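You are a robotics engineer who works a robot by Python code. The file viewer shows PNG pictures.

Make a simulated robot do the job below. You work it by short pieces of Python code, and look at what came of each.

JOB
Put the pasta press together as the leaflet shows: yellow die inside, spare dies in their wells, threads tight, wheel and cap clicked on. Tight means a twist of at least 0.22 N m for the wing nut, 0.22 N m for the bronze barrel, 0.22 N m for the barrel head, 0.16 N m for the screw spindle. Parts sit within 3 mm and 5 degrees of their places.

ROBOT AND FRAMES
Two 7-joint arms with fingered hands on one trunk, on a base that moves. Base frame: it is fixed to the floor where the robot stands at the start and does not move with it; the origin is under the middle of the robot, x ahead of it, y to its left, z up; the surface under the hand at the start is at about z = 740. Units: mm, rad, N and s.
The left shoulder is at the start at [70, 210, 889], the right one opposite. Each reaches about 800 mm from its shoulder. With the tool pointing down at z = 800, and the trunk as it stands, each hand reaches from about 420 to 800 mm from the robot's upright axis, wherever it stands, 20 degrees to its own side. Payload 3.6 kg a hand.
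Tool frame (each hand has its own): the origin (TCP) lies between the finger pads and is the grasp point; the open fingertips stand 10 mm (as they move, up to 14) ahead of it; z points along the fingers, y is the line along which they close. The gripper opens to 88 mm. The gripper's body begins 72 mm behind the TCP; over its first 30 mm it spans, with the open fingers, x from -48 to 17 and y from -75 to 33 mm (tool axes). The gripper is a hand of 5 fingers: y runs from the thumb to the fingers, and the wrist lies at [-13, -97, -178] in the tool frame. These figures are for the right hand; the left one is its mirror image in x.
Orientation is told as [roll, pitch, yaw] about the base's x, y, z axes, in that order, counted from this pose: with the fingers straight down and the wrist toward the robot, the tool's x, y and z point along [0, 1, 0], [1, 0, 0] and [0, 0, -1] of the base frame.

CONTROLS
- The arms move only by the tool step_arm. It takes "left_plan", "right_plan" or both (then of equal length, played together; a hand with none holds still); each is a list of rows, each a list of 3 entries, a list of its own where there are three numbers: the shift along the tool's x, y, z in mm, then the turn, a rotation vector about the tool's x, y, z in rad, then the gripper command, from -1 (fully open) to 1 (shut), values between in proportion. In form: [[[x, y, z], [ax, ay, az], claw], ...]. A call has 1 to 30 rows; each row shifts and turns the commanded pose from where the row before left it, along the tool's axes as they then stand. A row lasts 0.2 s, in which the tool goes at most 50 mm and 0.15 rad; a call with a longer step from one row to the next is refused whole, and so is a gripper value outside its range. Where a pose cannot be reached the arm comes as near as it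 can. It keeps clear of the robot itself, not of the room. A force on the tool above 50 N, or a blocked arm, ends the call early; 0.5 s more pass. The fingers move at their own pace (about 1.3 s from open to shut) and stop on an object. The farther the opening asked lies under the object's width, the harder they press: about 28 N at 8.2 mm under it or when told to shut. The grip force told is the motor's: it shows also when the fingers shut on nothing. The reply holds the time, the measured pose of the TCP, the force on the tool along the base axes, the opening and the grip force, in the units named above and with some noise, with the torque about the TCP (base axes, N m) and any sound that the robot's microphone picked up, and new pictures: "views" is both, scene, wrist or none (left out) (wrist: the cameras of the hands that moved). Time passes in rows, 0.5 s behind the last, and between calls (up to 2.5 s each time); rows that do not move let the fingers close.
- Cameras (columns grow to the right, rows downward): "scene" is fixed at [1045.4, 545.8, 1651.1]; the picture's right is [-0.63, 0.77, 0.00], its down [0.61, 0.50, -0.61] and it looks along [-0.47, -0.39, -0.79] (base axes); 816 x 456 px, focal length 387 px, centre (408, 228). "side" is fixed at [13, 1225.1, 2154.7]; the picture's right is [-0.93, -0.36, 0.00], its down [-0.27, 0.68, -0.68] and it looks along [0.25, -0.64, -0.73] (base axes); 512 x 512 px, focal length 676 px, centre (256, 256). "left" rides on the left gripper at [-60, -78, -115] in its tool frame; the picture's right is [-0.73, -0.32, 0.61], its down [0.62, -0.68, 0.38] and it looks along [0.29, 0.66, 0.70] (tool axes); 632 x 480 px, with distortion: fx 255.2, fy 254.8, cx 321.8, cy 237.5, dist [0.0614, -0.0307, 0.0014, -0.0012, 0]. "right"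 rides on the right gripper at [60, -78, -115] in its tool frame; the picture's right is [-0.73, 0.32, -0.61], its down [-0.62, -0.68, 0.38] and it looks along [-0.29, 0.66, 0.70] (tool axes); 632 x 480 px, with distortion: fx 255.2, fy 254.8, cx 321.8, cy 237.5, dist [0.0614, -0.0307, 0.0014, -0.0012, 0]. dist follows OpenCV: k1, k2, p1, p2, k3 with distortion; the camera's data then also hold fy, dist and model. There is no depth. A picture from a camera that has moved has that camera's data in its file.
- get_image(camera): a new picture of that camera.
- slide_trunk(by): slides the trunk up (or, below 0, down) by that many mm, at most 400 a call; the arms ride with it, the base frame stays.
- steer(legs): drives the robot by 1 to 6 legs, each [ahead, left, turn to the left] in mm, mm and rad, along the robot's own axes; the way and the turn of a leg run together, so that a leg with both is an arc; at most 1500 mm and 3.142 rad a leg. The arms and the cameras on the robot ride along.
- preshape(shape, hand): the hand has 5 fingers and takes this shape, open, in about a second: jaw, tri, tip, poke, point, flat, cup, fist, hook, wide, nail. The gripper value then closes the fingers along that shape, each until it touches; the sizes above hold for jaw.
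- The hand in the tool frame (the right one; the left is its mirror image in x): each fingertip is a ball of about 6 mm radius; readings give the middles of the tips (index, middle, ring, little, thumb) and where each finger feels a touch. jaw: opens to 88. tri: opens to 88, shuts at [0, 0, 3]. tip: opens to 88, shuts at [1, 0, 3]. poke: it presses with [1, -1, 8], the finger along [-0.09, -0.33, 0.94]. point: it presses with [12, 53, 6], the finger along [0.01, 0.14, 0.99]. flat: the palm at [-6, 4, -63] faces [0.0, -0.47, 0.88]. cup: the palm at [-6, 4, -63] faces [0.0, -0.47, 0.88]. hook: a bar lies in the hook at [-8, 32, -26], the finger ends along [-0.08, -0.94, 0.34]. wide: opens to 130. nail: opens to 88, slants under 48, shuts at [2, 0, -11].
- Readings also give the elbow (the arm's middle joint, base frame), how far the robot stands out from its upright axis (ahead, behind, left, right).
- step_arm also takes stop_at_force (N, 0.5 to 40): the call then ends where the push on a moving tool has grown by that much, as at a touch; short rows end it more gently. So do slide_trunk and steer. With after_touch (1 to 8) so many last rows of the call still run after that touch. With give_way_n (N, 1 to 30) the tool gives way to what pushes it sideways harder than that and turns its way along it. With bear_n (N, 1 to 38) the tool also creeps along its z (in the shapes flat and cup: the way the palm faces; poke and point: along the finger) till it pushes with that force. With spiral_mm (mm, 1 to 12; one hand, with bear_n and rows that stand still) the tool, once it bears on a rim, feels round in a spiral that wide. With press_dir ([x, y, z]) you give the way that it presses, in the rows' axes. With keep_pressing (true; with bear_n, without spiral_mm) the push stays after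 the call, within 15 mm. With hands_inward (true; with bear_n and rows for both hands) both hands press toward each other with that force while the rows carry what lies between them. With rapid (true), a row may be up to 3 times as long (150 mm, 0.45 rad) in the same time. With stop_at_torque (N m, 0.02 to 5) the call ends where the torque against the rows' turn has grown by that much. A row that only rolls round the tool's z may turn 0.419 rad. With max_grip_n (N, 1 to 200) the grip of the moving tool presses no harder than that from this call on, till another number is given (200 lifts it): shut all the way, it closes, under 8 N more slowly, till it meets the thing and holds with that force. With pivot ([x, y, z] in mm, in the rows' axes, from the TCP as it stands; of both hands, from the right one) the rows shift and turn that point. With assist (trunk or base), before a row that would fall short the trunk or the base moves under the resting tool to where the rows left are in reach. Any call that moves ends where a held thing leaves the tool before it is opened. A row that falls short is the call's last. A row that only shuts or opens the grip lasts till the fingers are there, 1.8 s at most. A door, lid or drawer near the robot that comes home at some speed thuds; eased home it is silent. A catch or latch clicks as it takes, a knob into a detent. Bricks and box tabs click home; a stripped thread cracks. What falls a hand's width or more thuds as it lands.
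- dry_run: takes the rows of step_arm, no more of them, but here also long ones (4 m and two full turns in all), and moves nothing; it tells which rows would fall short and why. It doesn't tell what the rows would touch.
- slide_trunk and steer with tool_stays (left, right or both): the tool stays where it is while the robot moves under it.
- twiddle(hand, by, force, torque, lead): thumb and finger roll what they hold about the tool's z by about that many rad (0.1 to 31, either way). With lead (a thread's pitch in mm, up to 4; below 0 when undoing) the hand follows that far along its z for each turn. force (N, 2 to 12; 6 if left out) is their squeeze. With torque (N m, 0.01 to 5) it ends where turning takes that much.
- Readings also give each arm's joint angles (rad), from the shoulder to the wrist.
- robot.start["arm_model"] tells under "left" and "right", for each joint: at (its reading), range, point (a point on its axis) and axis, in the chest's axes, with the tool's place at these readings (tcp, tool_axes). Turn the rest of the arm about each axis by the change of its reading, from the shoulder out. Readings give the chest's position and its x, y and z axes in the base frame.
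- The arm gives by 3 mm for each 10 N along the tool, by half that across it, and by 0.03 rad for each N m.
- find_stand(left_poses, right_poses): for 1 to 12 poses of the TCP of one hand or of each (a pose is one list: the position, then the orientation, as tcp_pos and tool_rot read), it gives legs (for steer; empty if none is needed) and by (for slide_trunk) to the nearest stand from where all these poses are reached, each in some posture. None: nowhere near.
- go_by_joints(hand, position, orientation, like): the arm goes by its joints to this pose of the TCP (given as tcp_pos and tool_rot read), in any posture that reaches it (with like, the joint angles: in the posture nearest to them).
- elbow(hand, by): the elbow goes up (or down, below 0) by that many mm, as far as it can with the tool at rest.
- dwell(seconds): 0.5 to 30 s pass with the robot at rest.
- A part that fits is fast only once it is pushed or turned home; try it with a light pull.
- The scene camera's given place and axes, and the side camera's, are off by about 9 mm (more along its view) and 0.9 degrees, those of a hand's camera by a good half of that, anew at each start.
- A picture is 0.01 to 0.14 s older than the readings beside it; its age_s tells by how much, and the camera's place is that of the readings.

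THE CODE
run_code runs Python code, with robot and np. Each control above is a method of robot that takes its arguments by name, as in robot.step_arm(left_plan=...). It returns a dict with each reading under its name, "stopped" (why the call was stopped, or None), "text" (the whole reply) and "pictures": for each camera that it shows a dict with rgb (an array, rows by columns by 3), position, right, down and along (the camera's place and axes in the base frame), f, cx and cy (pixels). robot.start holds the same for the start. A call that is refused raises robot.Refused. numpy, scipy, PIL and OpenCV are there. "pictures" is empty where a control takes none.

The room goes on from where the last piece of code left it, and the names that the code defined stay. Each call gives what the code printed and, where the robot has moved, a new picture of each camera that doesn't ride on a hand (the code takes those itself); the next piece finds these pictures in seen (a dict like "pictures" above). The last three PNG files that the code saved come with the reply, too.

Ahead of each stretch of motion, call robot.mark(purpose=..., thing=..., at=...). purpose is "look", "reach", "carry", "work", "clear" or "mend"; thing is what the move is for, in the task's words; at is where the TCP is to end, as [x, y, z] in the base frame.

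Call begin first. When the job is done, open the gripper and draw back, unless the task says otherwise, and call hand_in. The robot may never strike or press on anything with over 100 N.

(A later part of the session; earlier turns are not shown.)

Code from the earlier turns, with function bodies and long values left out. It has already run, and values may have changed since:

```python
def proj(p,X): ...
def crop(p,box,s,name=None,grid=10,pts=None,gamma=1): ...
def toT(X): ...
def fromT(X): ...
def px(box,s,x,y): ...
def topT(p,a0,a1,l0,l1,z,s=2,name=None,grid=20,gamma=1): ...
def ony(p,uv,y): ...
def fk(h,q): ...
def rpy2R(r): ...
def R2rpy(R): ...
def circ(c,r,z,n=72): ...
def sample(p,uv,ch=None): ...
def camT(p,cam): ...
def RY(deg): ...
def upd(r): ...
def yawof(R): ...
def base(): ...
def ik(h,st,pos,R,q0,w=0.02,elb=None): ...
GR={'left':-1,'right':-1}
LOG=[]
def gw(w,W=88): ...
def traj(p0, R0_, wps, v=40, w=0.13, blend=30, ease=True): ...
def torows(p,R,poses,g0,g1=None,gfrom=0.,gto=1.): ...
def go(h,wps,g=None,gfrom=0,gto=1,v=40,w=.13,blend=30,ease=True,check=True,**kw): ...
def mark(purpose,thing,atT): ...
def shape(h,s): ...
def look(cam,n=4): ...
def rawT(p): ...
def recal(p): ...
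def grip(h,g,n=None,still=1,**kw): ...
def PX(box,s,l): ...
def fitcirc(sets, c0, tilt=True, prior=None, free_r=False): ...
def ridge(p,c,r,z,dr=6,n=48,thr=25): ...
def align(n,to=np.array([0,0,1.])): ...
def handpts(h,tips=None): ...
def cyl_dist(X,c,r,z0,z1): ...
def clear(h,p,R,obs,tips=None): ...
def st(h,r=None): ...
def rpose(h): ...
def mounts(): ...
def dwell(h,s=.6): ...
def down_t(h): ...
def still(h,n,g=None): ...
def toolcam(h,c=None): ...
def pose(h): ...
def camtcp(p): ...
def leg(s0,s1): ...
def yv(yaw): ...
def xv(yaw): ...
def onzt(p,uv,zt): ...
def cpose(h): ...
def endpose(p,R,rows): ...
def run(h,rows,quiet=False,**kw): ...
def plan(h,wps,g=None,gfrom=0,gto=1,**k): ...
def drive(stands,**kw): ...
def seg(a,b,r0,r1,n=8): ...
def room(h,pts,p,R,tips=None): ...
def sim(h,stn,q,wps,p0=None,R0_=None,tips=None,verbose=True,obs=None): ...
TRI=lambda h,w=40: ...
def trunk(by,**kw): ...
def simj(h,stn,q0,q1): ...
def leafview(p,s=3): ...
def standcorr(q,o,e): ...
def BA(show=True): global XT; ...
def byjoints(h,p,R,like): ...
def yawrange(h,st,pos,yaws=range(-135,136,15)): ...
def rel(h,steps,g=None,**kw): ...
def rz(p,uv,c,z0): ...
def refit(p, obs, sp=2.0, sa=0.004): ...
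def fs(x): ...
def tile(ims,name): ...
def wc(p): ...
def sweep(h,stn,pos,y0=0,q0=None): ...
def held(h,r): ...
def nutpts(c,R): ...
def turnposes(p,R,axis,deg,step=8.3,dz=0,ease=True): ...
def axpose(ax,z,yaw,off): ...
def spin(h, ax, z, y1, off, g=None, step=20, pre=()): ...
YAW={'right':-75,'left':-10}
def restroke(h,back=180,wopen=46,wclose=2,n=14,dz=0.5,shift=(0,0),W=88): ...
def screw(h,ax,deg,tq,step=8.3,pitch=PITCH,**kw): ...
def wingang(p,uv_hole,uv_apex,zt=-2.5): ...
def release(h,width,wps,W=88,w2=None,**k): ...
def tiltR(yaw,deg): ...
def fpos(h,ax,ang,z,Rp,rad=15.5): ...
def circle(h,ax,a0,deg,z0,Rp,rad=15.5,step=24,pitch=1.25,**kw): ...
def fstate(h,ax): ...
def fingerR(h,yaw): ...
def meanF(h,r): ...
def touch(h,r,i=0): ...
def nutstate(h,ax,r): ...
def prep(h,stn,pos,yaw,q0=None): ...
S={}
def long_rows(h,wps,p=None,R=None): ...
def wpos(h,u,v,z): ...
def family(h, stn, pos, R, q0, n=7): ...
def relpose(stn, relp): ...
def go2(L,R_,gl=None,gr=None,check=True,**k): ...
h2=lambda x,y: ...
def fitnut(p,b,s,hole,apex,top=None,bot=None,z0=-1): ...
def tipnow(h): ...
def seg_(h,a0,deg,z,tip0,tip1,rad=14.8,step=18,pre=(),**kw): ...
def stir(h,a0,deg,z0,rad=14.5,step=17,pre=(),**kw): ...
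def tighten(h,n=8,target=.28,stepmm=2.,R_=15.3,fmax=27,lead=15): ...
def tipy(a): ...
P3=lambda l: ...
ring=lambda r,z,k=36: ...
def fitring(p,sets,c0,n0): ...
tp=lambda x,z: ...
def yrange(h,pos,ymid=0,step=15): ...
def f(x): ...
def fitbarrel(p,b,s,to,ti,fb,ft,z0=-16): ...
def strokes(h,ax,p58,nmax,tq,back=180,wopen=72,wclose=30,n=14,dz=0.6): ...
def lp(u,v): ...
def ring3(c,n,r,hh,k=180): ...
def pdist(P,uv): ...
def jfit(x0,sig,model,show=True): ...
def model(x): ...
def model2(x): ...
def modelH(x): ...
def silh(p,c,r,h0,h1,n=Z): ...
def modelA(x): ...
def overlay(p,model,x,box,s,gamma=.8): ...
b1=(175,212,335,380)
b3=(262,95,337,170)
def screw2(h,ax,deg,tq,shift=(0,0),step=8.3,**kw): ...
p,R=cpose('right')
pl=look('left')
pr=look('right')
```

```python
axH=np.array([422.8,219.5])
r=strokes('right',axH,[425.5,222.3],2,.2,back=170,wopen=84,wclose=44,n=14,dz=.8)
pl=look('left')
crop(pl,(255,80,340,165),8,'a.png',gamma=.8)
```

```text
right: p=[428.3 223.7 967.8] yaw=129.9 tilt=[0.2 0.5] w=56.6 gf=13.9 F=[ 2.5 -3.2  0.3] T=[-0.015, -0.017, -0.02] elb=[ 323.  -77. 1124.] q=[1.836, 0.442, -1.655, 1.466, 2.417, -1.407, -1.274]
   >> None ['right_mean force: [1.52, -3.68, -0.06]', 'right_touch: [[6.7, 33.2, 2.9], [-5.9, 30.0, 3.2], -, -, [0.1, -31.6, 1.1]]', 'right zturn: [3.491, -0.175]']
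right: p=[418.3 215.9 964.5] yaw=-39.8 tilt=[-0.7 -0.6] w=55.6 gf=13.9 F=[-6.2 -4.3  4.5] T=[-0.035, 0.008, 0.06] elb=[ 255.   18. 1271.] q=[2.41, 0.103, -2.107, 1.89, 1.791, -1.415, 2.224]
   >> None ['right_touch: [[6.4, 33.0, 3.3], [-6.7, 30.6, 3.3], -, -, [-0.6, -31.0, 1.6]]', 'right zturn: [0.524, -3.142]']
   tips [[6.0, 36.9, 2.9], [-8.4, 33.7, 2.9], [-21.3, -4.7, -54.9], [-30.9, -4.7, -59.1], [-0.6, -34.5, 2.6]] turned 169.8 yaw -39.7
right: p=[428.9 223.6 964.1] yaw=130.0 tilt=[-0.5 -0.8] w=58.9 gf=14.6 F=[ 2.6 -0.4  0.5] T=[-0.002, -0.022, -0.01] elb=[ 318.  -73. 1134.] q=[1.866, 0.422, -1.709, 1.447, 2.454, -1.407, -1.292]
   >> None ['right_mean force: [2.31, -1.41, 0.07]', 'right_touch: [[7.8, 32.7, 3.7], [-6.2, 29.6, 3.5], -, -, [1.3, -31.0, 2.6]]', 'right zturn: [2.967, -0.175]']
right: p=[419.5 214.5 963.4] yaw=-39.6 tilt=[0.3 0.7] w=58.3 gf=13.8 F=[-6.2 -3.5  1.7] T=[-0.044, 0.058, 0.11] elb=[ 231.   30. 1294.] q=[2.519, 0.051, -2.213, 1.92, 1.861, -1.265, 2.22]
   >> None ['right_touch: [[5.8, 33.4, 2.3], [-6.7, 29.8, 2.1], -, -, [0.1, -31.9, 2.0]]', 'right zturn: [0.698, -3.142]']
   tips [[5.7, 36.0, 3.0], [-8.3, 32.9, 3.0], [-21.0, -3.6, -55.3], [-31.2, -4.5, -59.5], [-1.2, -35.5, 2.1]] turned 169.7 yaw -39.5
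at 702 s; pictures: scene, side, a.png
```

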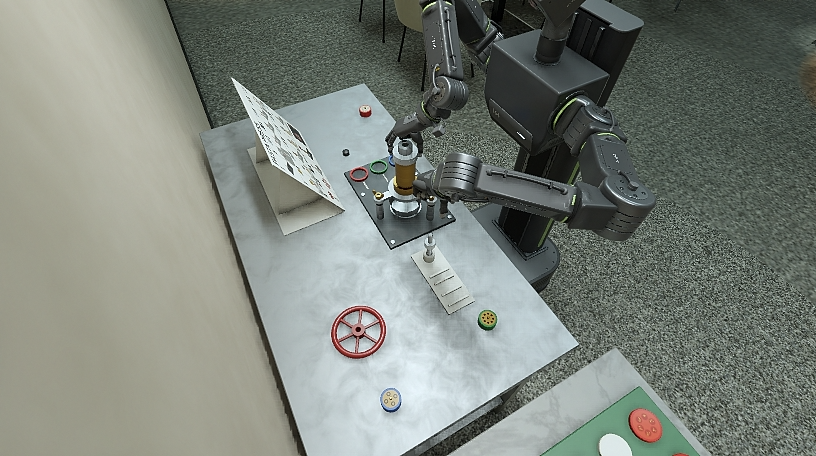

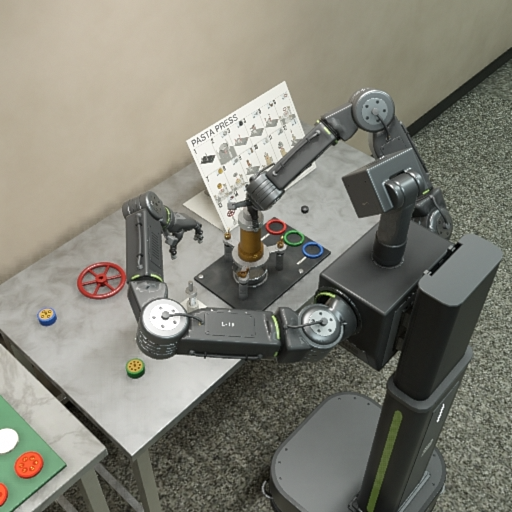

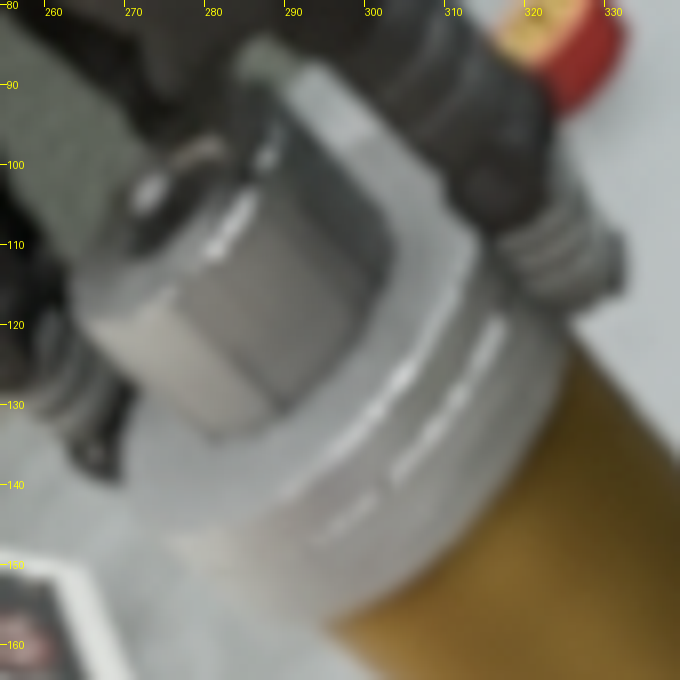

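```python
pr=look('right',6); pl=look('left',8)
crop(pr,(175,212,335,380),6,'a.png',gamma=.8); crop(pl,(262,95,337,170),13,'b.png',gamma=.9)
print([(i,p['t']) for i,p in enumerate(LOG) if p['t']>666])
```

```text
[(166, 667.3), (167, 667.3), (168, 669.4), (169, 669.4), (170, 670.5), (171, 670.5), (172, 670.5), (173, 670.5), (174, 673.1), (175, 673.1), (176, 676.5), (177, 676.5), (178, 701.8), (179, 701.8), (180, 701.8)]
at 702 s; pictures: a.png, b.png
```

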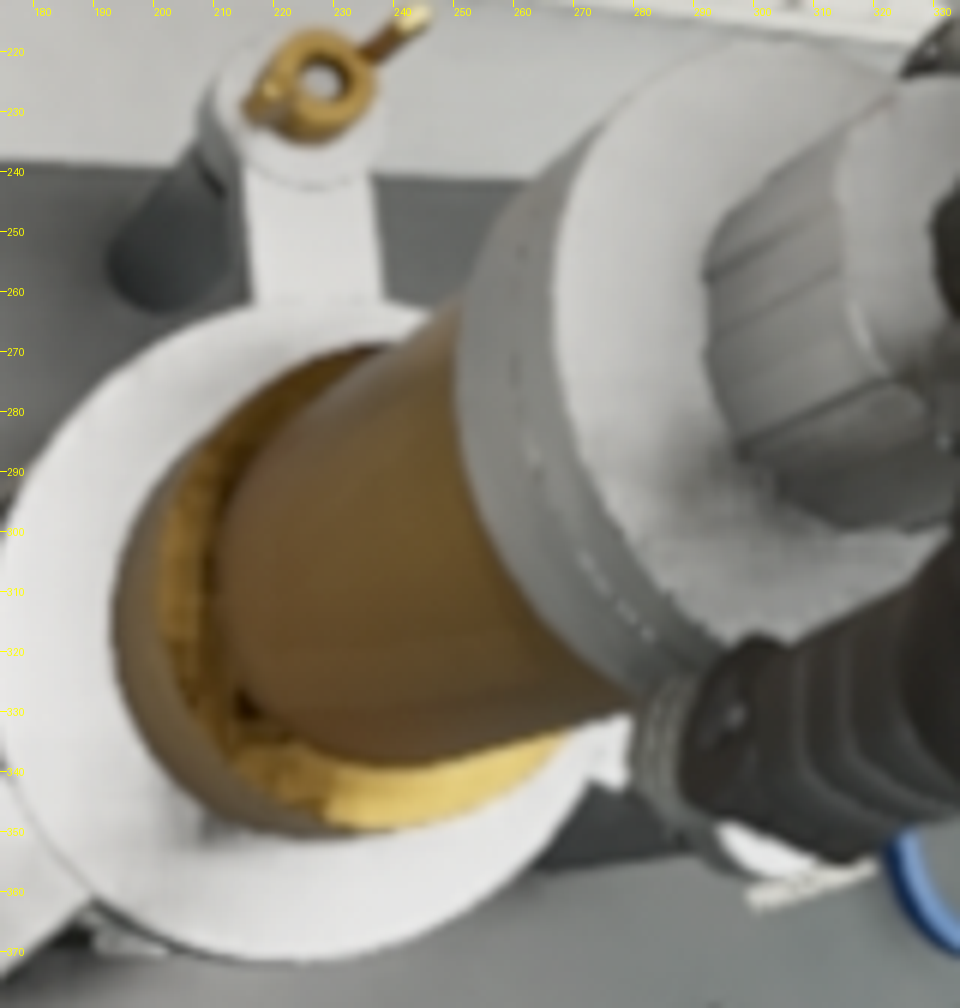

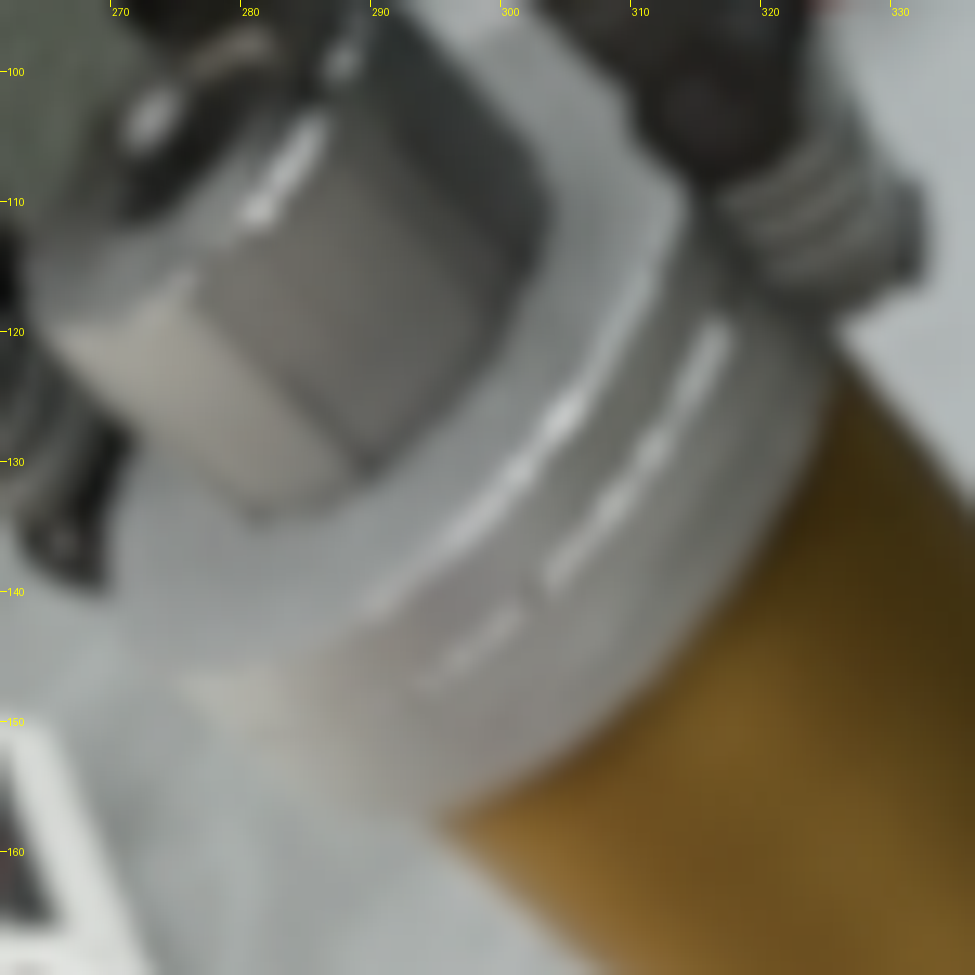

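```python
H_top=PX(b1,6,[(850,60),(760,42),(680,62),(610,118),(567,200),(552,300),(562,400),(598,495),(660,585),(720,640)])
H_bot=PX(b1,6,[(460,310),(454,390),(470,490),(510,580),(565,650),(610,682)])
B_sil=PX(b1,6,[(300,405),(350,370),(410,334),(450,305),(450,760),(500,745),(560,730),(610,714)])
B_foot=PX(b1,6,[(172,445),(130,520),(110,610),(122,700),(165,772),(235,825),(310,838)])
B_disc=PX(b1,6,[(420,308),(230,310),(130,360),(50,440),(10,510),(25,820),(90,898),(190,950),(300,962),(420,942),(510,885),(580,795)])
HL_bot=PX(b3,13,[(835,400),(800,490),(745,580),(660,680),(560,765),(460,815)])
HL_top=PX(b3,13,[(200,670),(290,660),(390,610),(490,530),(580,420),(650,300),(688,215)])
x=jfit(dict(ba=422,bl=221,bz=959,da=0,dl=0,gap=-4,ta=0,tl=0,oa=3,ol=-6,oz=-3,R=33,h1=20.5,ro=27.6,rd=50.3),dict(ta=2.5,tl=2.5,oa=5,ol=5,oz=5,R=.3,h1=.5,ro=.3,rd=.7,bz=2),modelA)
tile([crop(LOG[i],(280,110,335,165),9,gamma=.9,pts=HL_bot) for i in (173,176,180)],'a.png')
```

```text
ba=424.92±0.12  bl=217.40±0.25  bz=959.11±0.78  da=-0.08±0.34  dl=-1.03±0.48  gap=-6.53±0.40  ta=0.28±0.48  tl=-0.10±0.51  oa=-1.68±0.24  ol=-5.49±2.04  oz=-6.23±1.17  R=33.03±0.24  h1=20.37±0.27  ro=27.41±0.13  rd=50.30±0.16 | rms px 0.43
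at 702 s; pictures: a.png
```

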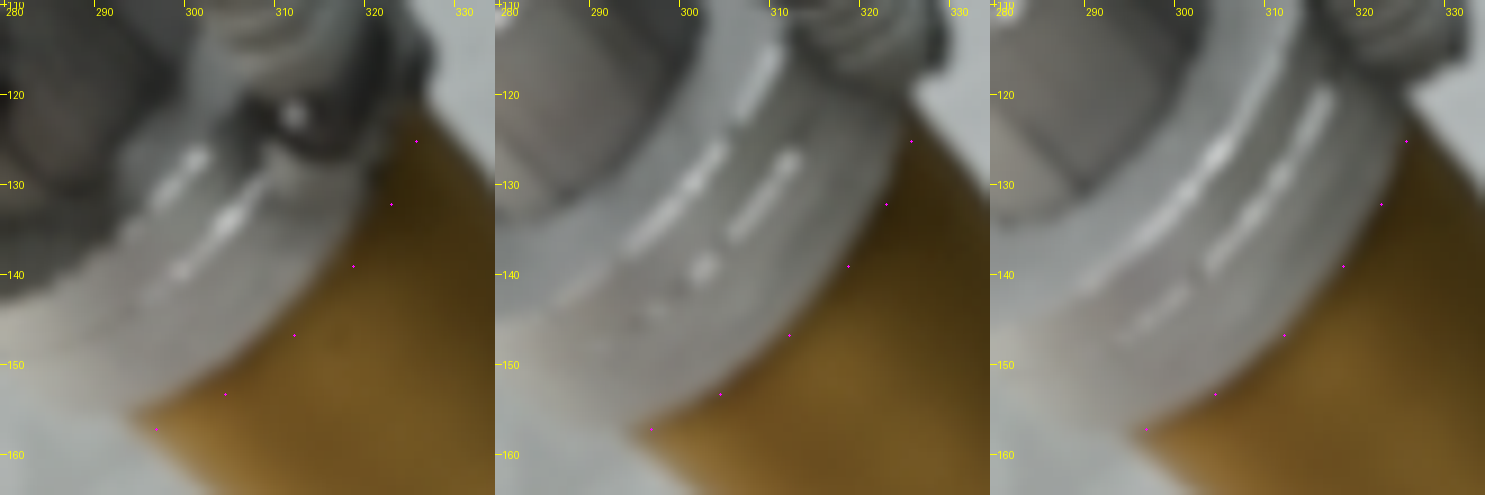

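```python
axH=np.array([422.2,218.9])
r=strokes('right',axH,[423.0,221.0],2,.2,back=170,wopen=84,wclose=44,n=14,dz=1.5)
pl=look('left')
crop(pl,(280,110,335,165),9,'a.png',gamma=.9,pts=HL_bot)
```

```text
right: p=[426.  221.8 962.4] yaw=129.8 tilt=[0.5 0.8] w=63.7 gf=13.9 F=[ 3.5 -2.4 -0.8] T=[-0.076, -0.052, 0.01] elb=[ 321.  -87. 1125.] q=[1.836, 0.459, -1.674, 1.497, 2.417, -1.377, -1.281]
   >> None ['right_mean force: [2.06, -3.32, 0.12]', 'right_touch: [[7.0, 33.5, -12.3], [-6.1, 30.9, 3.2], -, -, [0.3, -32.1, 3.1]]', 'right zturn: [3.491, -0.175]']
right: p=[419.7 217.4 960.1] yaw=-39.6 tilt=[-0.  -0.8] w=60.7 gf=14.0 F=[-4.4 -0.2  1.7] T=[0.038, 0.122, 0.06] elb=[ 258.   19. 1272.] q=[2.403, 0.093, -2.115, 1.901, 1.77, -1.407, 2.246]
   >> None ['right_touch: [[7.2, 32.7, -13.3], [-7.6, 31.9, 3.2], -, -, [0.4, -31.3, 3.0]]', 'right zturn: [0.524, -3.142]']
   tips [[6.5, 38.1, 5.0], [-7.7, 34.6, 3.1], [-20.1, -4.7, -54.9], [-30.9, -4.3, -59.1], [0.2, -35.0, 3.2]] turned 169.8 yaw -39.3
right: p=[425.7 220.4 960.8] yaw=129.9 tilt=[ 0.  -0.9] w=59.6 gf=14.0 F=[ 1.6 -0.7 -0.1] T=[-0.026, -0.043, -0.04] elb=[ 317.  -79. 1130.] q=[1.848, 0.442, -1.696, 1.48, 2.424, -1.395, -1.279]
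   >> None ['right_mean force: [1.73, -1.59, 0.44]', 'right_touch: [[7.0, 33.4, 2.8], [-6.4, 32.6, 3.5], -, -, [-0.2, -30.0, 3.6]]', 'right zturn: [3.316, -0.175]']
right: p=[421.2 217.5 958.4] yaw=-39.7 tilt=[-0.   0.8] w=57.7 gf=14.3 F=[-3.7  1.5  3. ] T=[0.063, 0.057, 0.07] elb=[ 249.   22. 1278.] q=[2.442, 0.086, -2.161, 1.915, 1.796, -1.332, 2.25]
   >> None ['right_touch: [[7.8, 32.5, 3.8], [-6.1, 30.5, 3.3], -, -, [-1.2, -32.3, 1.4]]', 'right zturn: [0.698, -3.142]']
   tips [[6.7, 36.3, 3.1], [-7.2, 35.4, 3.7], [-22.0, -2.7, -54.9], [-31.5, -4.0, -59.3], [-0.1, -35.8, 3.8]] turned 169.9 yaw -39.2
at 724 s; pictures: scene, side, a.png
```

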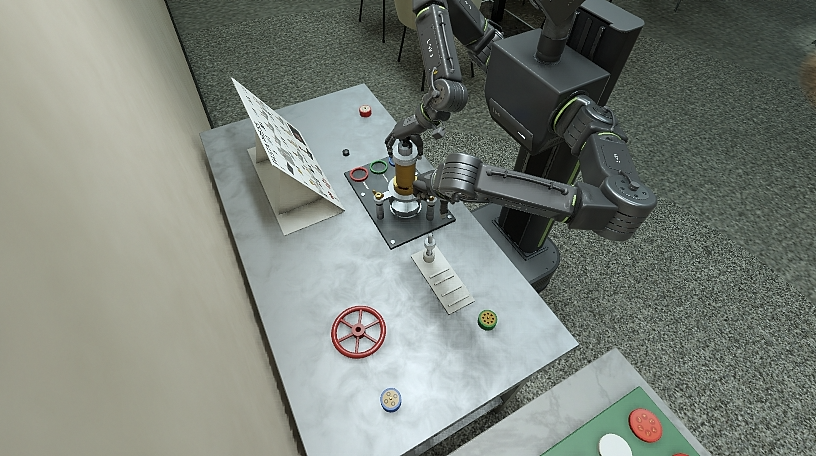

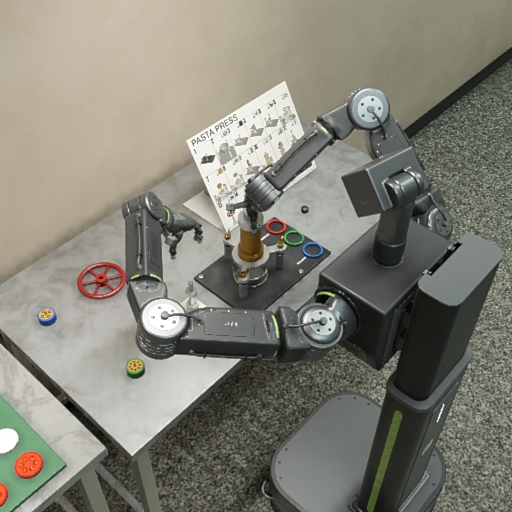

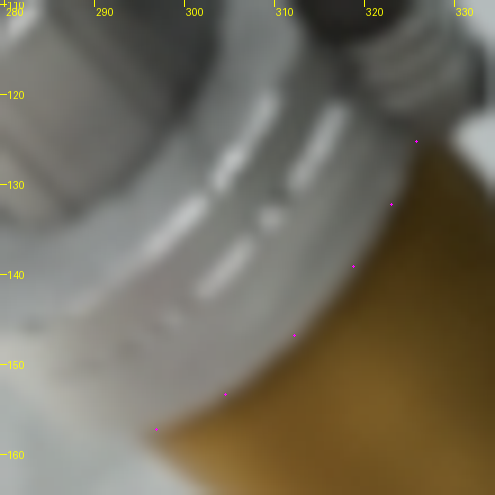

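```python
plA=look('left',8); prA=look('right',6)
p,R=cpose('right'); mark('mend','barrel head',p+[0,0,2])
r=rel('right',[(-.3,.1,d) for d in (1,2,3,4)],stop_at_force=7)
plB=look('left',8); prB=look('right',6)
tile([crop(q,(255,85,335,165),9,gamma=.9,pts=HL_bot) for q in (plA,plB)],'a.png')
tile([crop(q,(240,205,380,345),5,gamma=.9) for q in (prA,prB)],'b.png')
```

```text
right: p=[421.5 216.5 959.4] yaw=-39.7 tilt=[0.  0.8] w=57.7 gf=14.0 F=[-2.8  2.2 -0.3] T=[0.036, 0.046, 0.06] elb=[ 241.   30. 1287.] q=[2.489, 0.056, -2.201, 1.918, 1.84, -1.281, 2.238]
   >> None ['right_touch: [[6.6, 31.7, 2.6], [-6.5, 31.9, 2.7], -, -, [0.1, -31.6, 3.1]]', 'right zturn: [0.698, -3.142]']
at 725 s; pictures: scene, side, a.png, b.png
```

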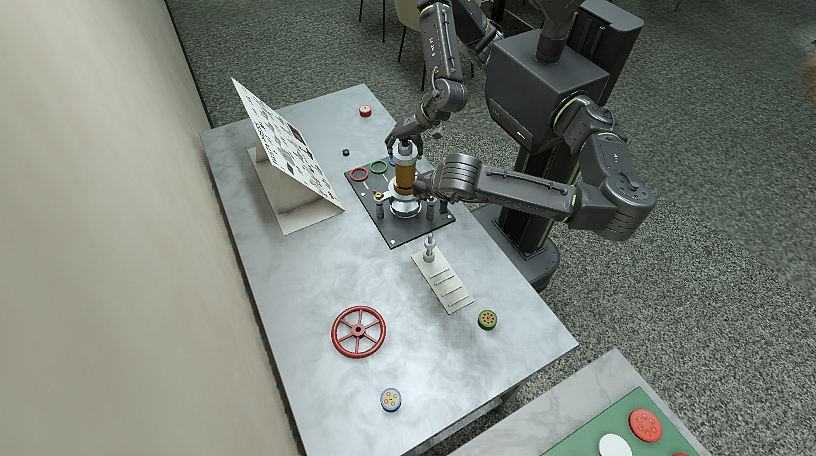

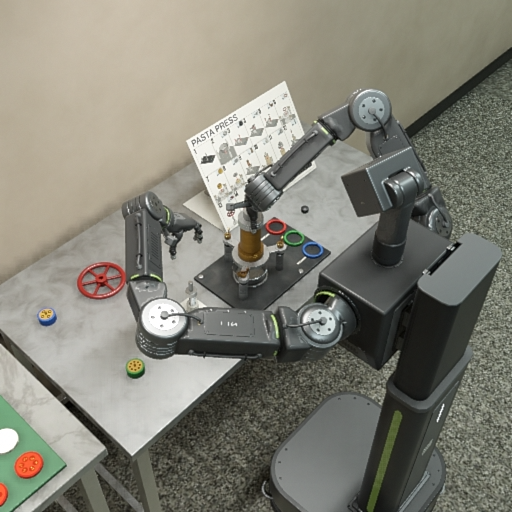

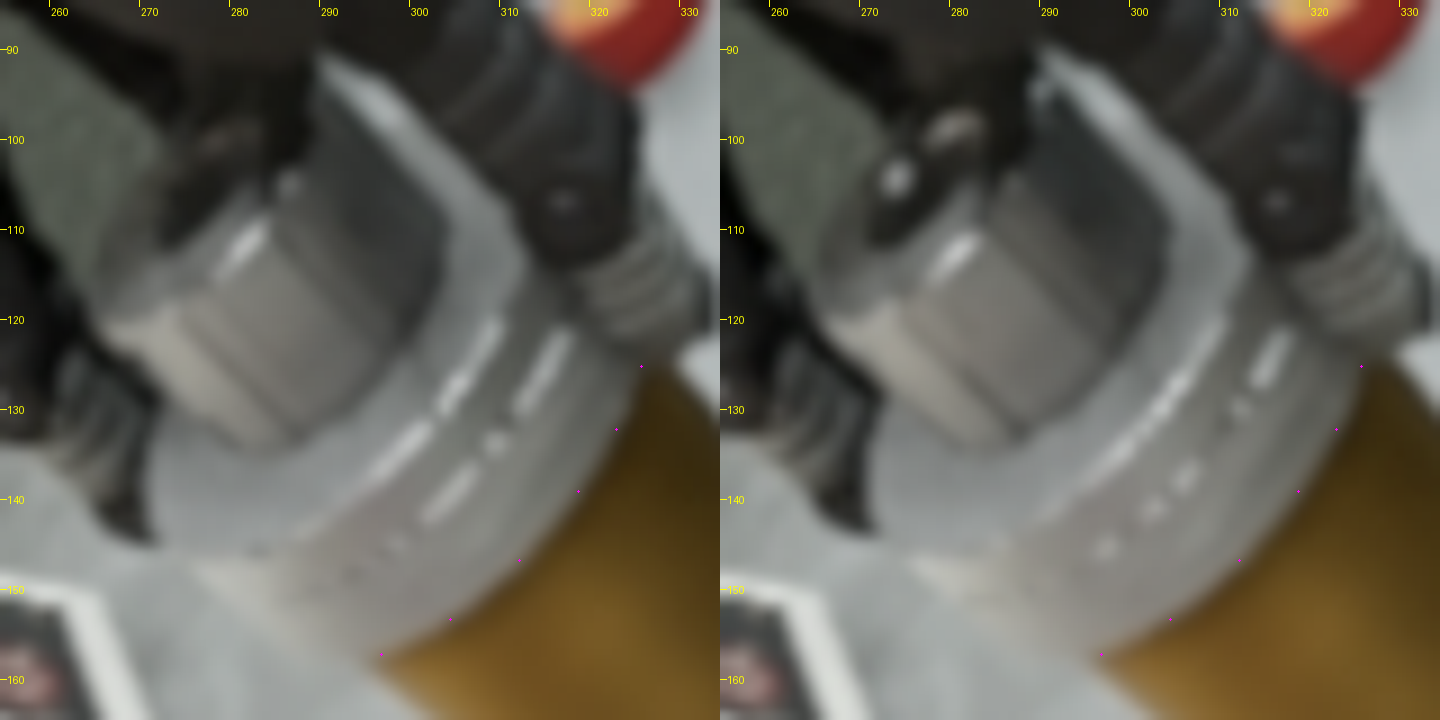

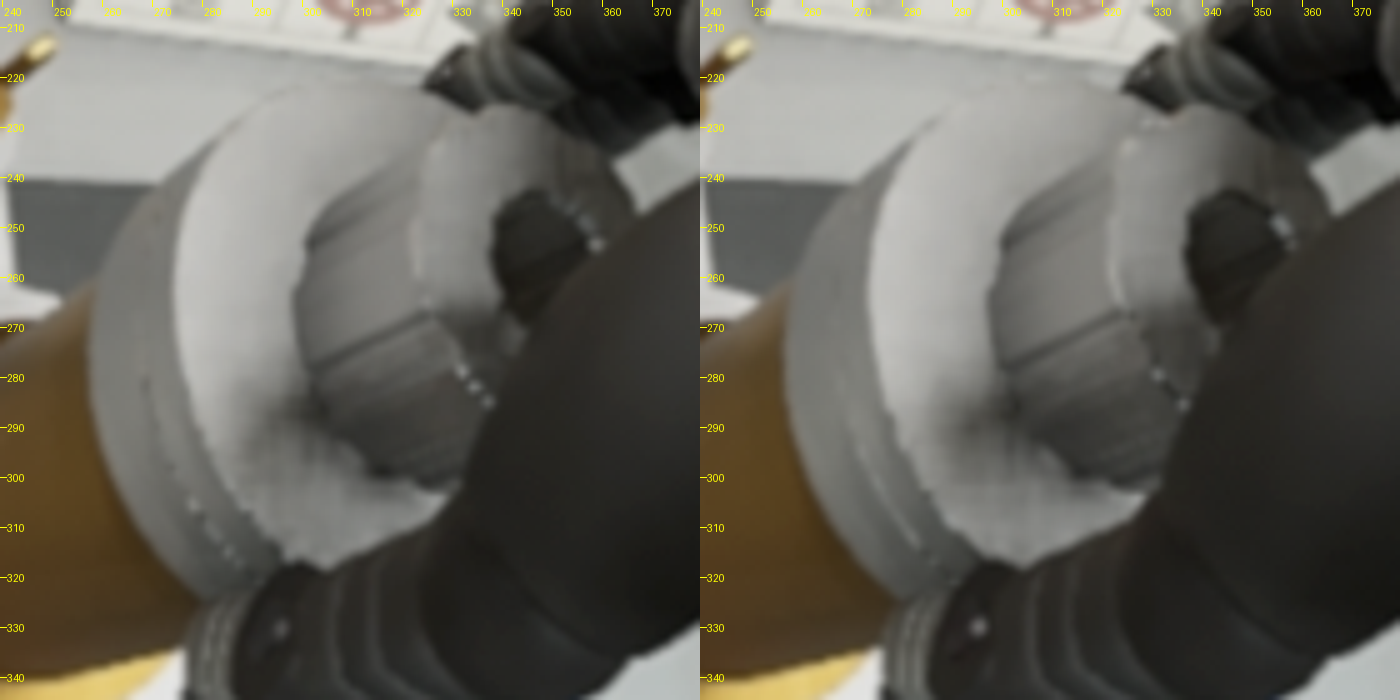

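```python
r=rel('right',[(0,0,d) for d in (1,2,3,4)],stop_at_force=4)
plC=look('left',8)
tile([crop(q,(255,85,335,165),9,gamma=.9,pts=HL_bot) for q in (plB,plC)],'a.png')
```

```text
right: p=[421.3 216.4 959.3] yaw=-39.7 tilt=[0.1 0.8] w=57.6 gf=13.7 F=[-2.3  1.5 -0.4] T=[0.006, 0.013, 0.06] elb=[ 241.   30. 1287.] q=[2.487, 0.056, -2.199, 1.92, 1.838, -1.283, 2.238]
   >> stopped in row 4 (right hand): the force on the tool changed by as much as was asked; the commanded pose now lies on the row's line, as far along as the tool got ['right_touch: [[7.2, 32.9, 2.9], [-7.3, 31.4, 3.4], -, -, [1.7, -31.9, 2.2]]', 'right zturn: [0.698, -3.142]', "stopped in row 4 (right hand): the force on the tool changed by as much as was asked; the commanded pose now lies on the row's line, as far along as the tool got"]
at 726 s; pictures: scene, side, a.png
```

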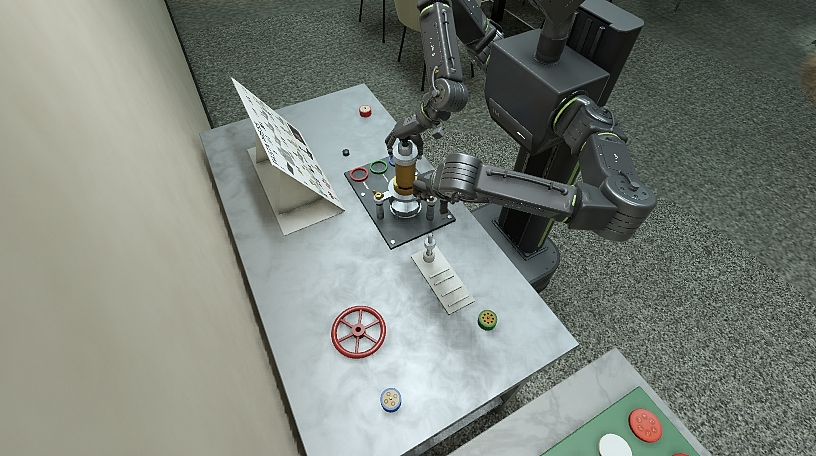

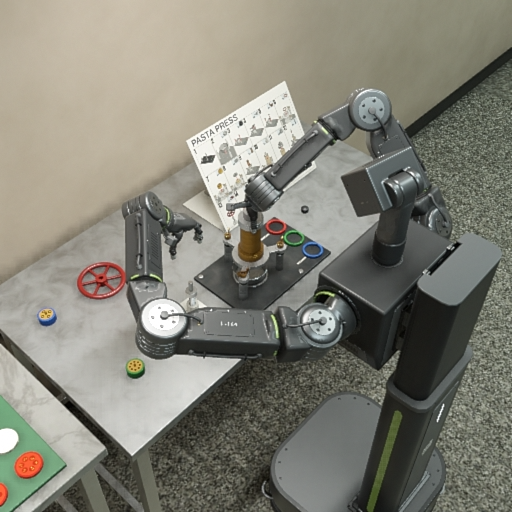

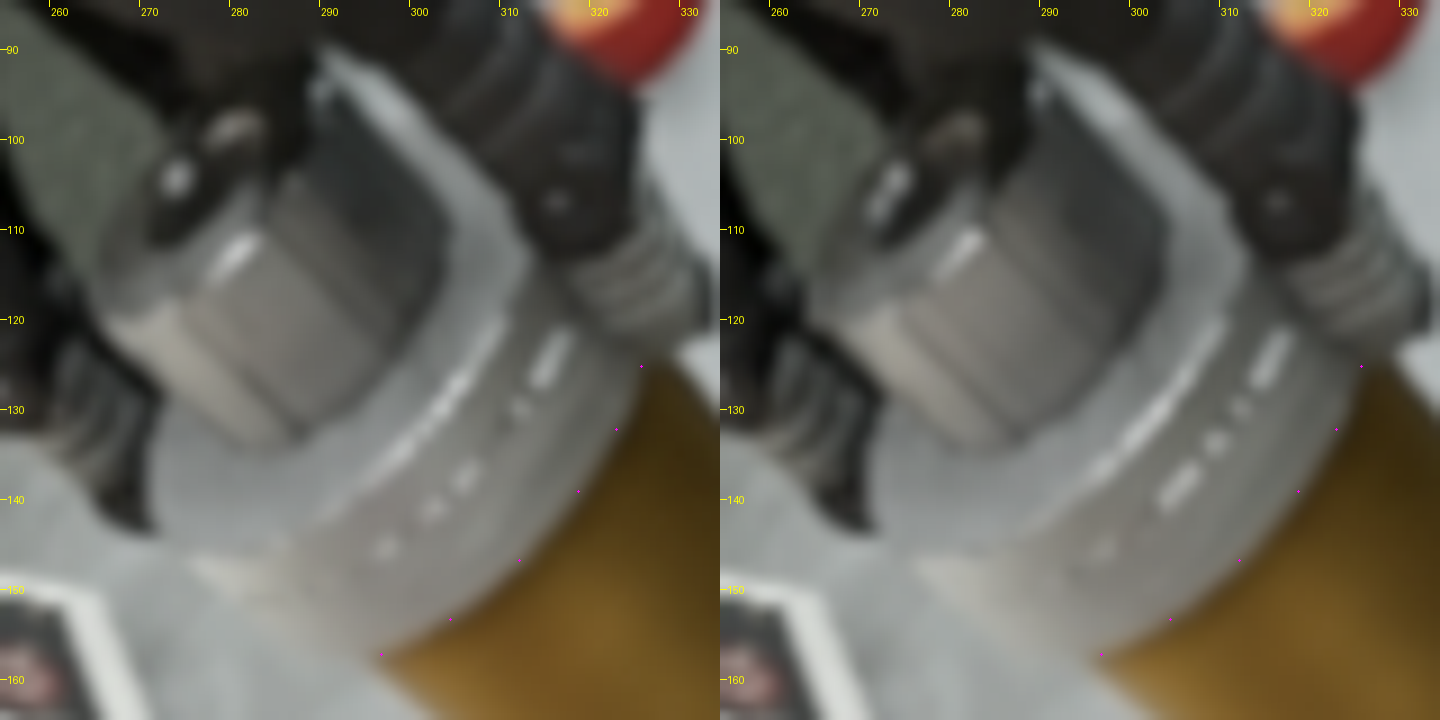

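```python
from scipy.ndimage import map_coordinates
def edgepos(p,pts,d=np.array([.72,.69])):
    a=np.asarray(p['rgb']).astype(float); c=(a[...,0]-a[...,2])
    out=[]
    for q in pts:
        s=np.linspace(-7,7,57); v=np.mean([map_coordinates(c,[q[1]+s*d[1]-k*d[0],q[0]+s*d[0]+k*d[1]],order=1) for k in(-1,0,1)],0)
        lo,hi=v[:8].mean(),v[-8:].mean(); out.append(7-((v-lo)/(hi-lo)).mean()*14)
    return np.array(out)
for i in (173,174,176,178,180,181,182,184,186):
    print(i,LOG[i]['t'],edgepos(LOG[i],HL_bot[1:5]).round(2),edgepos(LOG[i],HL_bot[1:5]).mean().round(2))
print(np.linalg.norm(proj(pl,[425,250,950])-proj(pl,[425,250,949])))
```

```text
173 670.5 [-0.84 -1.53 -1.79 -2.55] -1.68
174 673.1 [-0.28 -0.98 -0.87 -1.26] -0.85
176 676.5 [-0.07 -0.23 -0.25 -0.4 ] -0.24
178 701.8 [0.34 0.15 0.22 0.01] 0.18
180 701.8 [0.24 0.21 0.19 0.08] 0.18
181 724.1 [0.77 0.96 0.98 0.67] 0.85
182 724.1 [0.76 0.95 1.11 0.74] 0.89
184 725.1 [1.08 0.93 1.13 0.52] 0.92
186 726.5 [1.04 0.95 1.03 0.56] 0.9
0.8432516866321752
at 726 s; pictures: none, as the robot has not moved
```

```python
def restroke2(h,back,wopen,wclose,n,p_roll,p_grip=None,wmid=None):
    p,R=cpose(h); g=gw(wopen); g2=g if wmid is None else gw(wmid)
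    k=int(np.ceil(back/21)); wt=np.r_[.5,np.ones(k-1),.5]; ang=-np.radians(back)*wt/wt.sum()
    Rl=RY(yawof(R)); rows=still(h,1,g)+torows(p,R,[(np.array(p_roll,float),Rl)],g)
    rows+=[[[0,0,0],[0,0,float(a)],float(g+(g2-g)*np.clip((i-1)/4,0,1))] for i,a in enumerate(ang)]
    if p_grip is not None:
        R2=RY(yawof(R)+back); rows+=[[(R2.T@(np.array(p_grip,float)-p_roll)).tolist(),[0,0,0],g2]]
    rows+=still(h,2,gw(wclose))
    t=robot.dry_run(**{h+'_plan':rows})['text']
    if not t.startswith('every row'): print('DRY:',t[:400]); return None
    r=run(h,rows,max_grip_n=n); YAW[h]+=back; return r
mark('work','barrel head',[424,221,987])
r=restroke2('right',170,84,18,18,[422.6,220.3,987.5],wmid=60)
plD=look('left',8); prD=look('right',4); print(S['right_fingertips'],edgepos(plD,HL_bot[1:5]).mean())
tile([crop(q,(255,85,335,165),9,gamma=.9,pts=HL_bot) for q in (plC,plD)],'a.png')
crop(prD,(220,205,380,365),5,'b.png')
```

```text
right: p=[423.4 220.5 987.1] yaw=130.0 tilt=[-0.3  0.1] w=27.9 gf=17.5 F=[-0.3 -1.3 -0.2] T=[0.011, -0.028, 0.01] elb=[ 315.  -76. 1149.] q=[1.932, 0.438, -1.74, 1.463, 2.519, -1.403, -1.306]
   >> None ['right_mean force: [-0.2, 0.21, -0.11]', 'right_touch: [[5.7, 17.5, 2.3], [-6.6, 17.2, 3.5], -, -, [0.0, -19.7, 2.8]]', 'right zturn: [2.618, -0.175]']
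[[7.7, 19.9, 2.8], [-6.5, 20.3, 2.8], [-20.9, -5.6, -52.2], [-30.0, -6.9, -56.9], [1.3, -23.3, 2.7]] 0.9955510508121443
at 732 s; pictures: scene, side, a.png, b.png
```

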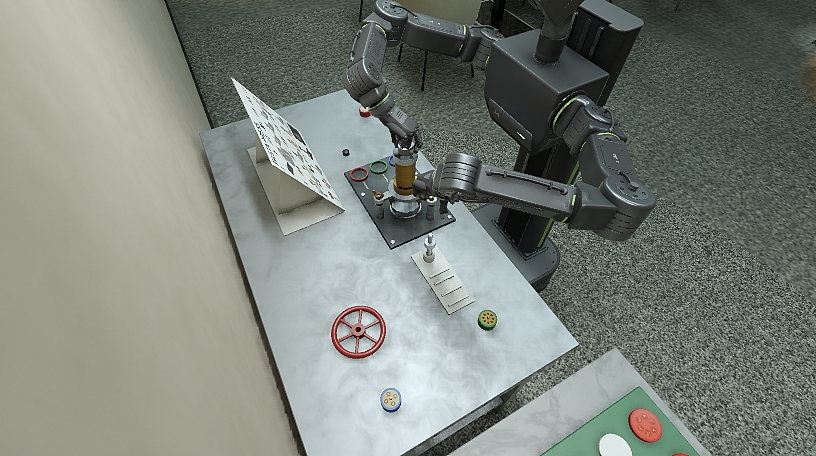

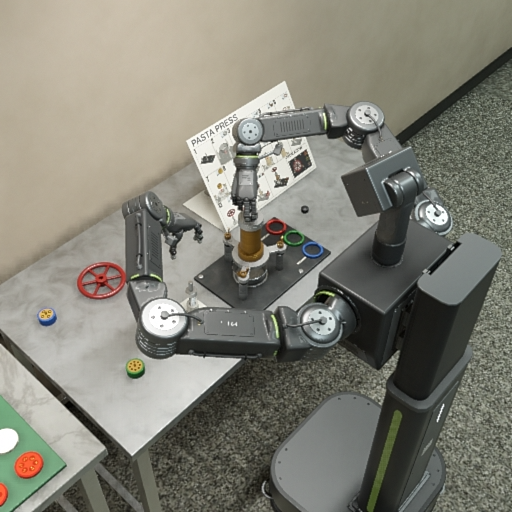

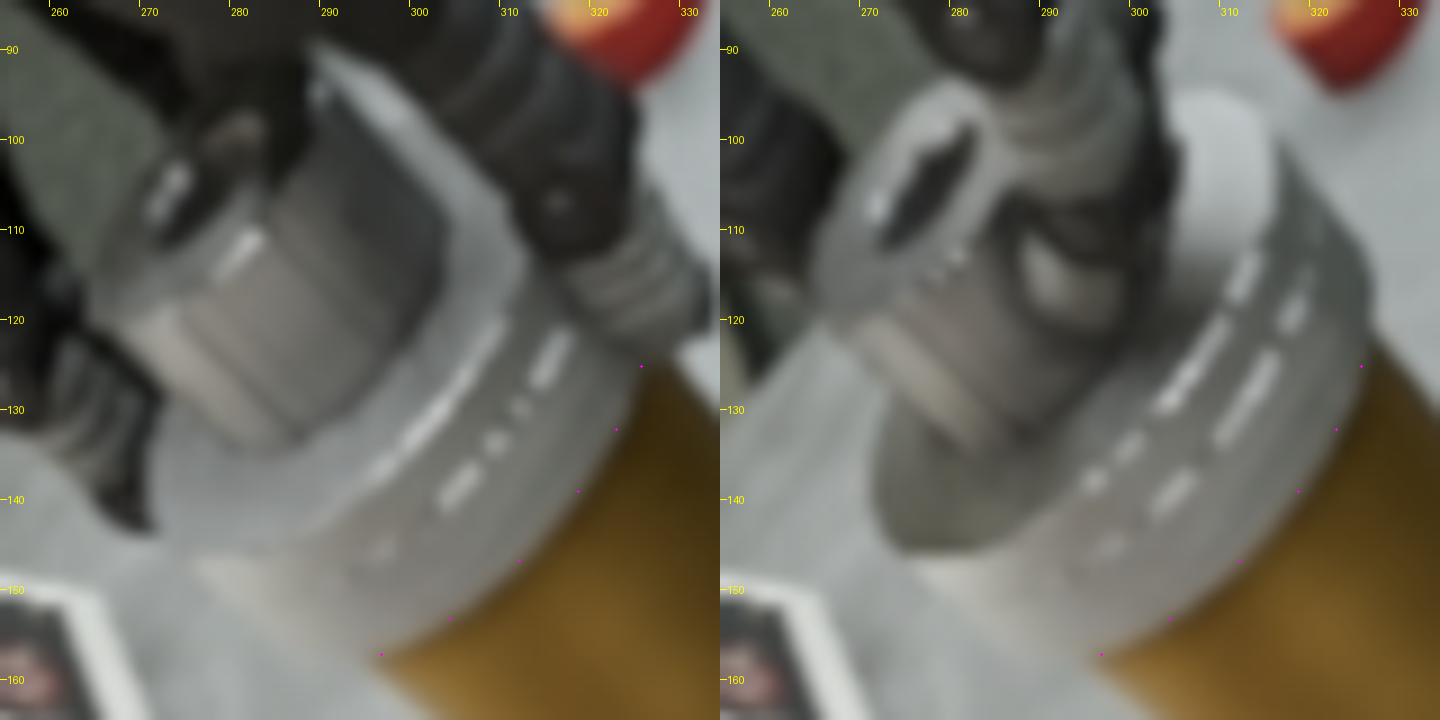

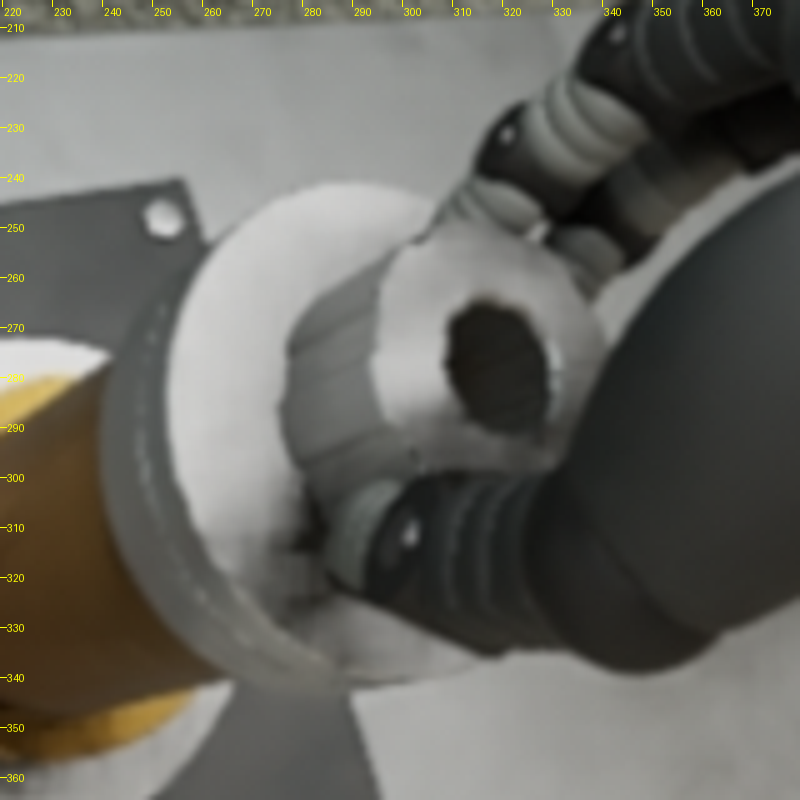

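```python
axH=np.array([421.8,218.7])
r=screw('right',axH,170,.2,pitch=2)
q=look('left',8); print(edgepos(q,HL_bot[1:5]).mean())
```

```text
right: p=[422.4 217.5 986.9] yaw=-39.7 tilt=[0.4 0.2] w=26.2 gf=18.1 F=[2.6 5.3 0. ] T=[0.048, -0.067, 0.06] elb=[ 222.   31. 1302.] q=[2.573, 0.042, -2.215, 1.881, 1.923, -1.281, 2.154]
   >> None ['right_touch: [[6.7, 17.3, 4.1], [-6.0, 17.3, 3.0], -, -, [1.0, -18.7, 2.0]]', 'right zturn: [0.524, -3.142]']
   tips [[7.9, 20.5, 4.0], [-8.2, 20.0, 2.4], [-20.7, -2.5, -54.9], [-31.4, -5.1, -58.8], [0.9, -22.0, 2.1]] turned 169.9 yaw -39.1
1.6069315138406255
at 737 s; pictures: scene, side
```

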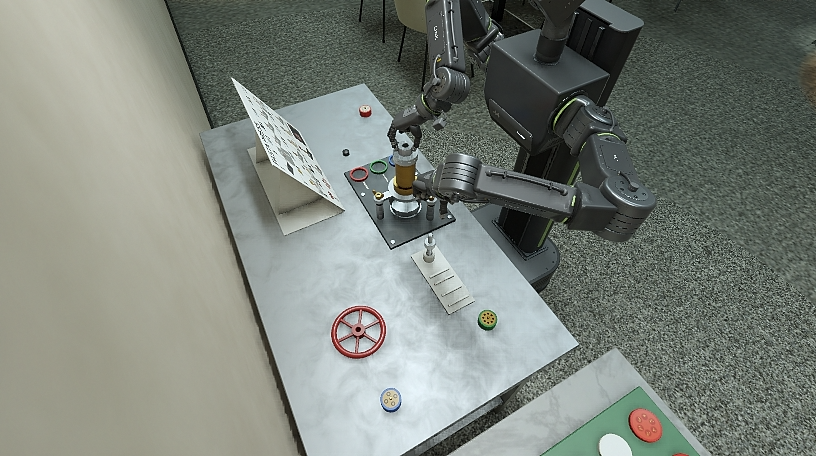

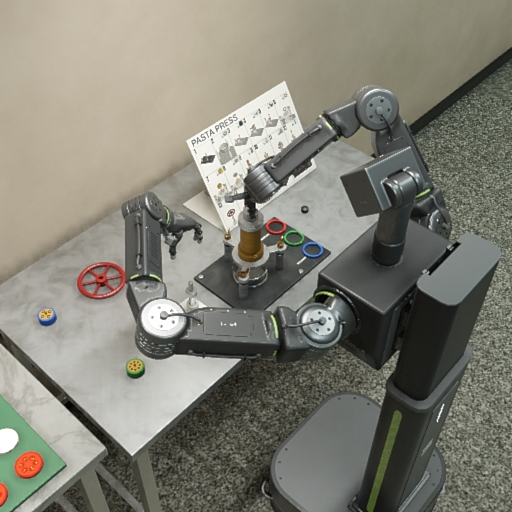

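```python
axH=np.array([422.1,219.4]); zH=986.5
for k in range(4):
    r=restroke2('right',170,58,18,18,[422.6,220.3,zH])
    if not(r and held('right',r)): print('not held'); break
    r=screw('right',axH,170,.2,pitch=1.8)
    q=look('left',4); print('edge',edgepos(q,HL_bot[1:5]+2).mean()+2.83); zH-=.8
    if r is None or r['stopped']: break
```

```text
right: p=[422.6 220.3 986.8] yaw=130.1 tilt=[-0.2  0.1] w=29.7 gf=12.8 F=[ 0.   0.5 -0.1] T=[0.017, -0.015, 0.06] elb=[ 317.  -81. 1147.] q=[1.93, 0.442, -1.735, 1.468, 2.513, -1.405, -1.302]
   >> None ['right_mean force: [0.55, 0.0, -0.01]', 'right_touch: [[6.8, 16.8, 3.8], [-6.1, 16.7, 3.0], -, -, [1.2, -19.2, 1.8]]', 'right zturn: [2.618, -0.175]']
right: p=[422.9 218.8 986.7] yaw=-39.6 tilt=[ 0.1 -0.1] w=26.5 gf=18.3 F=[ 4.5  2.7 -0.1] T=[0.061, -0.019, 0.03] elb=[ 221.   37. 1300.] q=[2.562, 0.042, -2.206, 1.876, 1.92, -1.293, 2.152]
   >> None ['right_touch: [[7.3, 18.1, 2.7], [-6.5, 17.0, 3.4], -, -, [1.1, -18.8, 3.2]]', 'right zturn: [0.524, -2.967]']
   tips [[8.2, 20.7, 2.9], [-7.9, 19.8, 3.8], [-21.1, -4.2, -54.9], [-30.9, -5.5, -59.0], [1.6, -22.1, 3.1]] turned 169.8 yaw -38.9
edge 3.1351774537053223
right: p=[421.8 219.5 988.5] yaw=129.7 tilt=[-0.3  0.2] w=28.0 gf=13.0 F=[-1.1  0.2  0. ] T=[-0.017, 0.015, -0.03] elb=[ 313.  -80. 1146.] q=[1.909, 0.449, -1.712, 1.478, 2.492, -1.403, -1.283]
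   >> None ['right_mean force: [-0.75, 0.2, 0.02]', 'right_touch: [[6.9, 15.3, 2.1], [-6.9, 15.9, 3.0], -, -, [-1.1, -20.1, 3.1]]', 'right zturn: [2.618, 0.0]']
right: p=[423.4 220.4 986.6] yaw=-39.7 tilt=[ 0.3 -0. ] w=25.4 gf=17.7 F=[ 6.2  0.5 -0.6] T=[-0.011, -0.026, 0.05] elb=[ 220.   39. 1305.] q=[2.58, 0.024, -2.222, 1.874, 1.936, -1.272, 2.149]
   >> None ['right_touch: [[7.6, 15.9, 4.6], [-5.6, 17.7, 4.5], -, -, [-0.2, -18.8, 3.1]]', 'right zturn: [0.524, -3.142]']
   tips [[9.5, 19.0, 4.4], [-6.7, 20.9, 4.2], [-20.8, -3.8, -54.4], [-31.2, -4.1, -58.8], [0.8, -22.2, 2.6]] turned 169.7 yaw -38.6
edge 3.9528666727410267
right: p=[420.1 219.3 985.8] yaw=130.2 tilt=[-0.2  0.1] w=27.1 gf=17.7 F=[-1.  -1.3  0.2] T=[0.009, 0.004, 0.02] elb=[ 315.  -83. 1144.] q=[1.904, 0.449, -1.705, 1.48, 2.484, -1.408, -1.286]
   >> None ['right_mean force: [-0.79, -0.05, -0.13]', 'right_touch: [[5.8, 16.3, 3.1], [-7.0, 17.4, 3.5], -, -, [-0.4, -19.9, 3.3]]', 'right zturn: [2.793, -0.175]']
right: p=[423.5 221.8 984.8] yaw=0.9 tilt=[0.2 0.7] w=25.7 gf=18.0 F=[-0.3  5.4 -0.6] T=[0.013, 0.048, 0.25] elb=[ 223.  -41. 1293.] q=[2.553, 0.279, -2.199, 2.079, 1.614, -0.944, 1.686]
   >> stopped in row 18 (right hand): the torque grew by the amount asked; the commanded pose is now the measured one ['right_touch: [[6.8, 15.7, 1.9], [-6.5, 18.6, 2.8], -, -, [-2.7, -19.3, 2.0]]', 'right zturn: [1.222, -2.443]', 'stopped in row 18 (right hand): the torque grew by the amount asked; the commanded pose is now the measured one']
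   tips [[8.0, 18.3, 2.6], [-6.9, 20.0, 2.9], [-20.6, -4.8, -54.8], [-30.3, -4.4, -59.3], [-2.8, -22.9, 2.7]] turned 129.3 yaw 2.1
edge 5.027071312341287
at 770 s; pictures: scene, side
```

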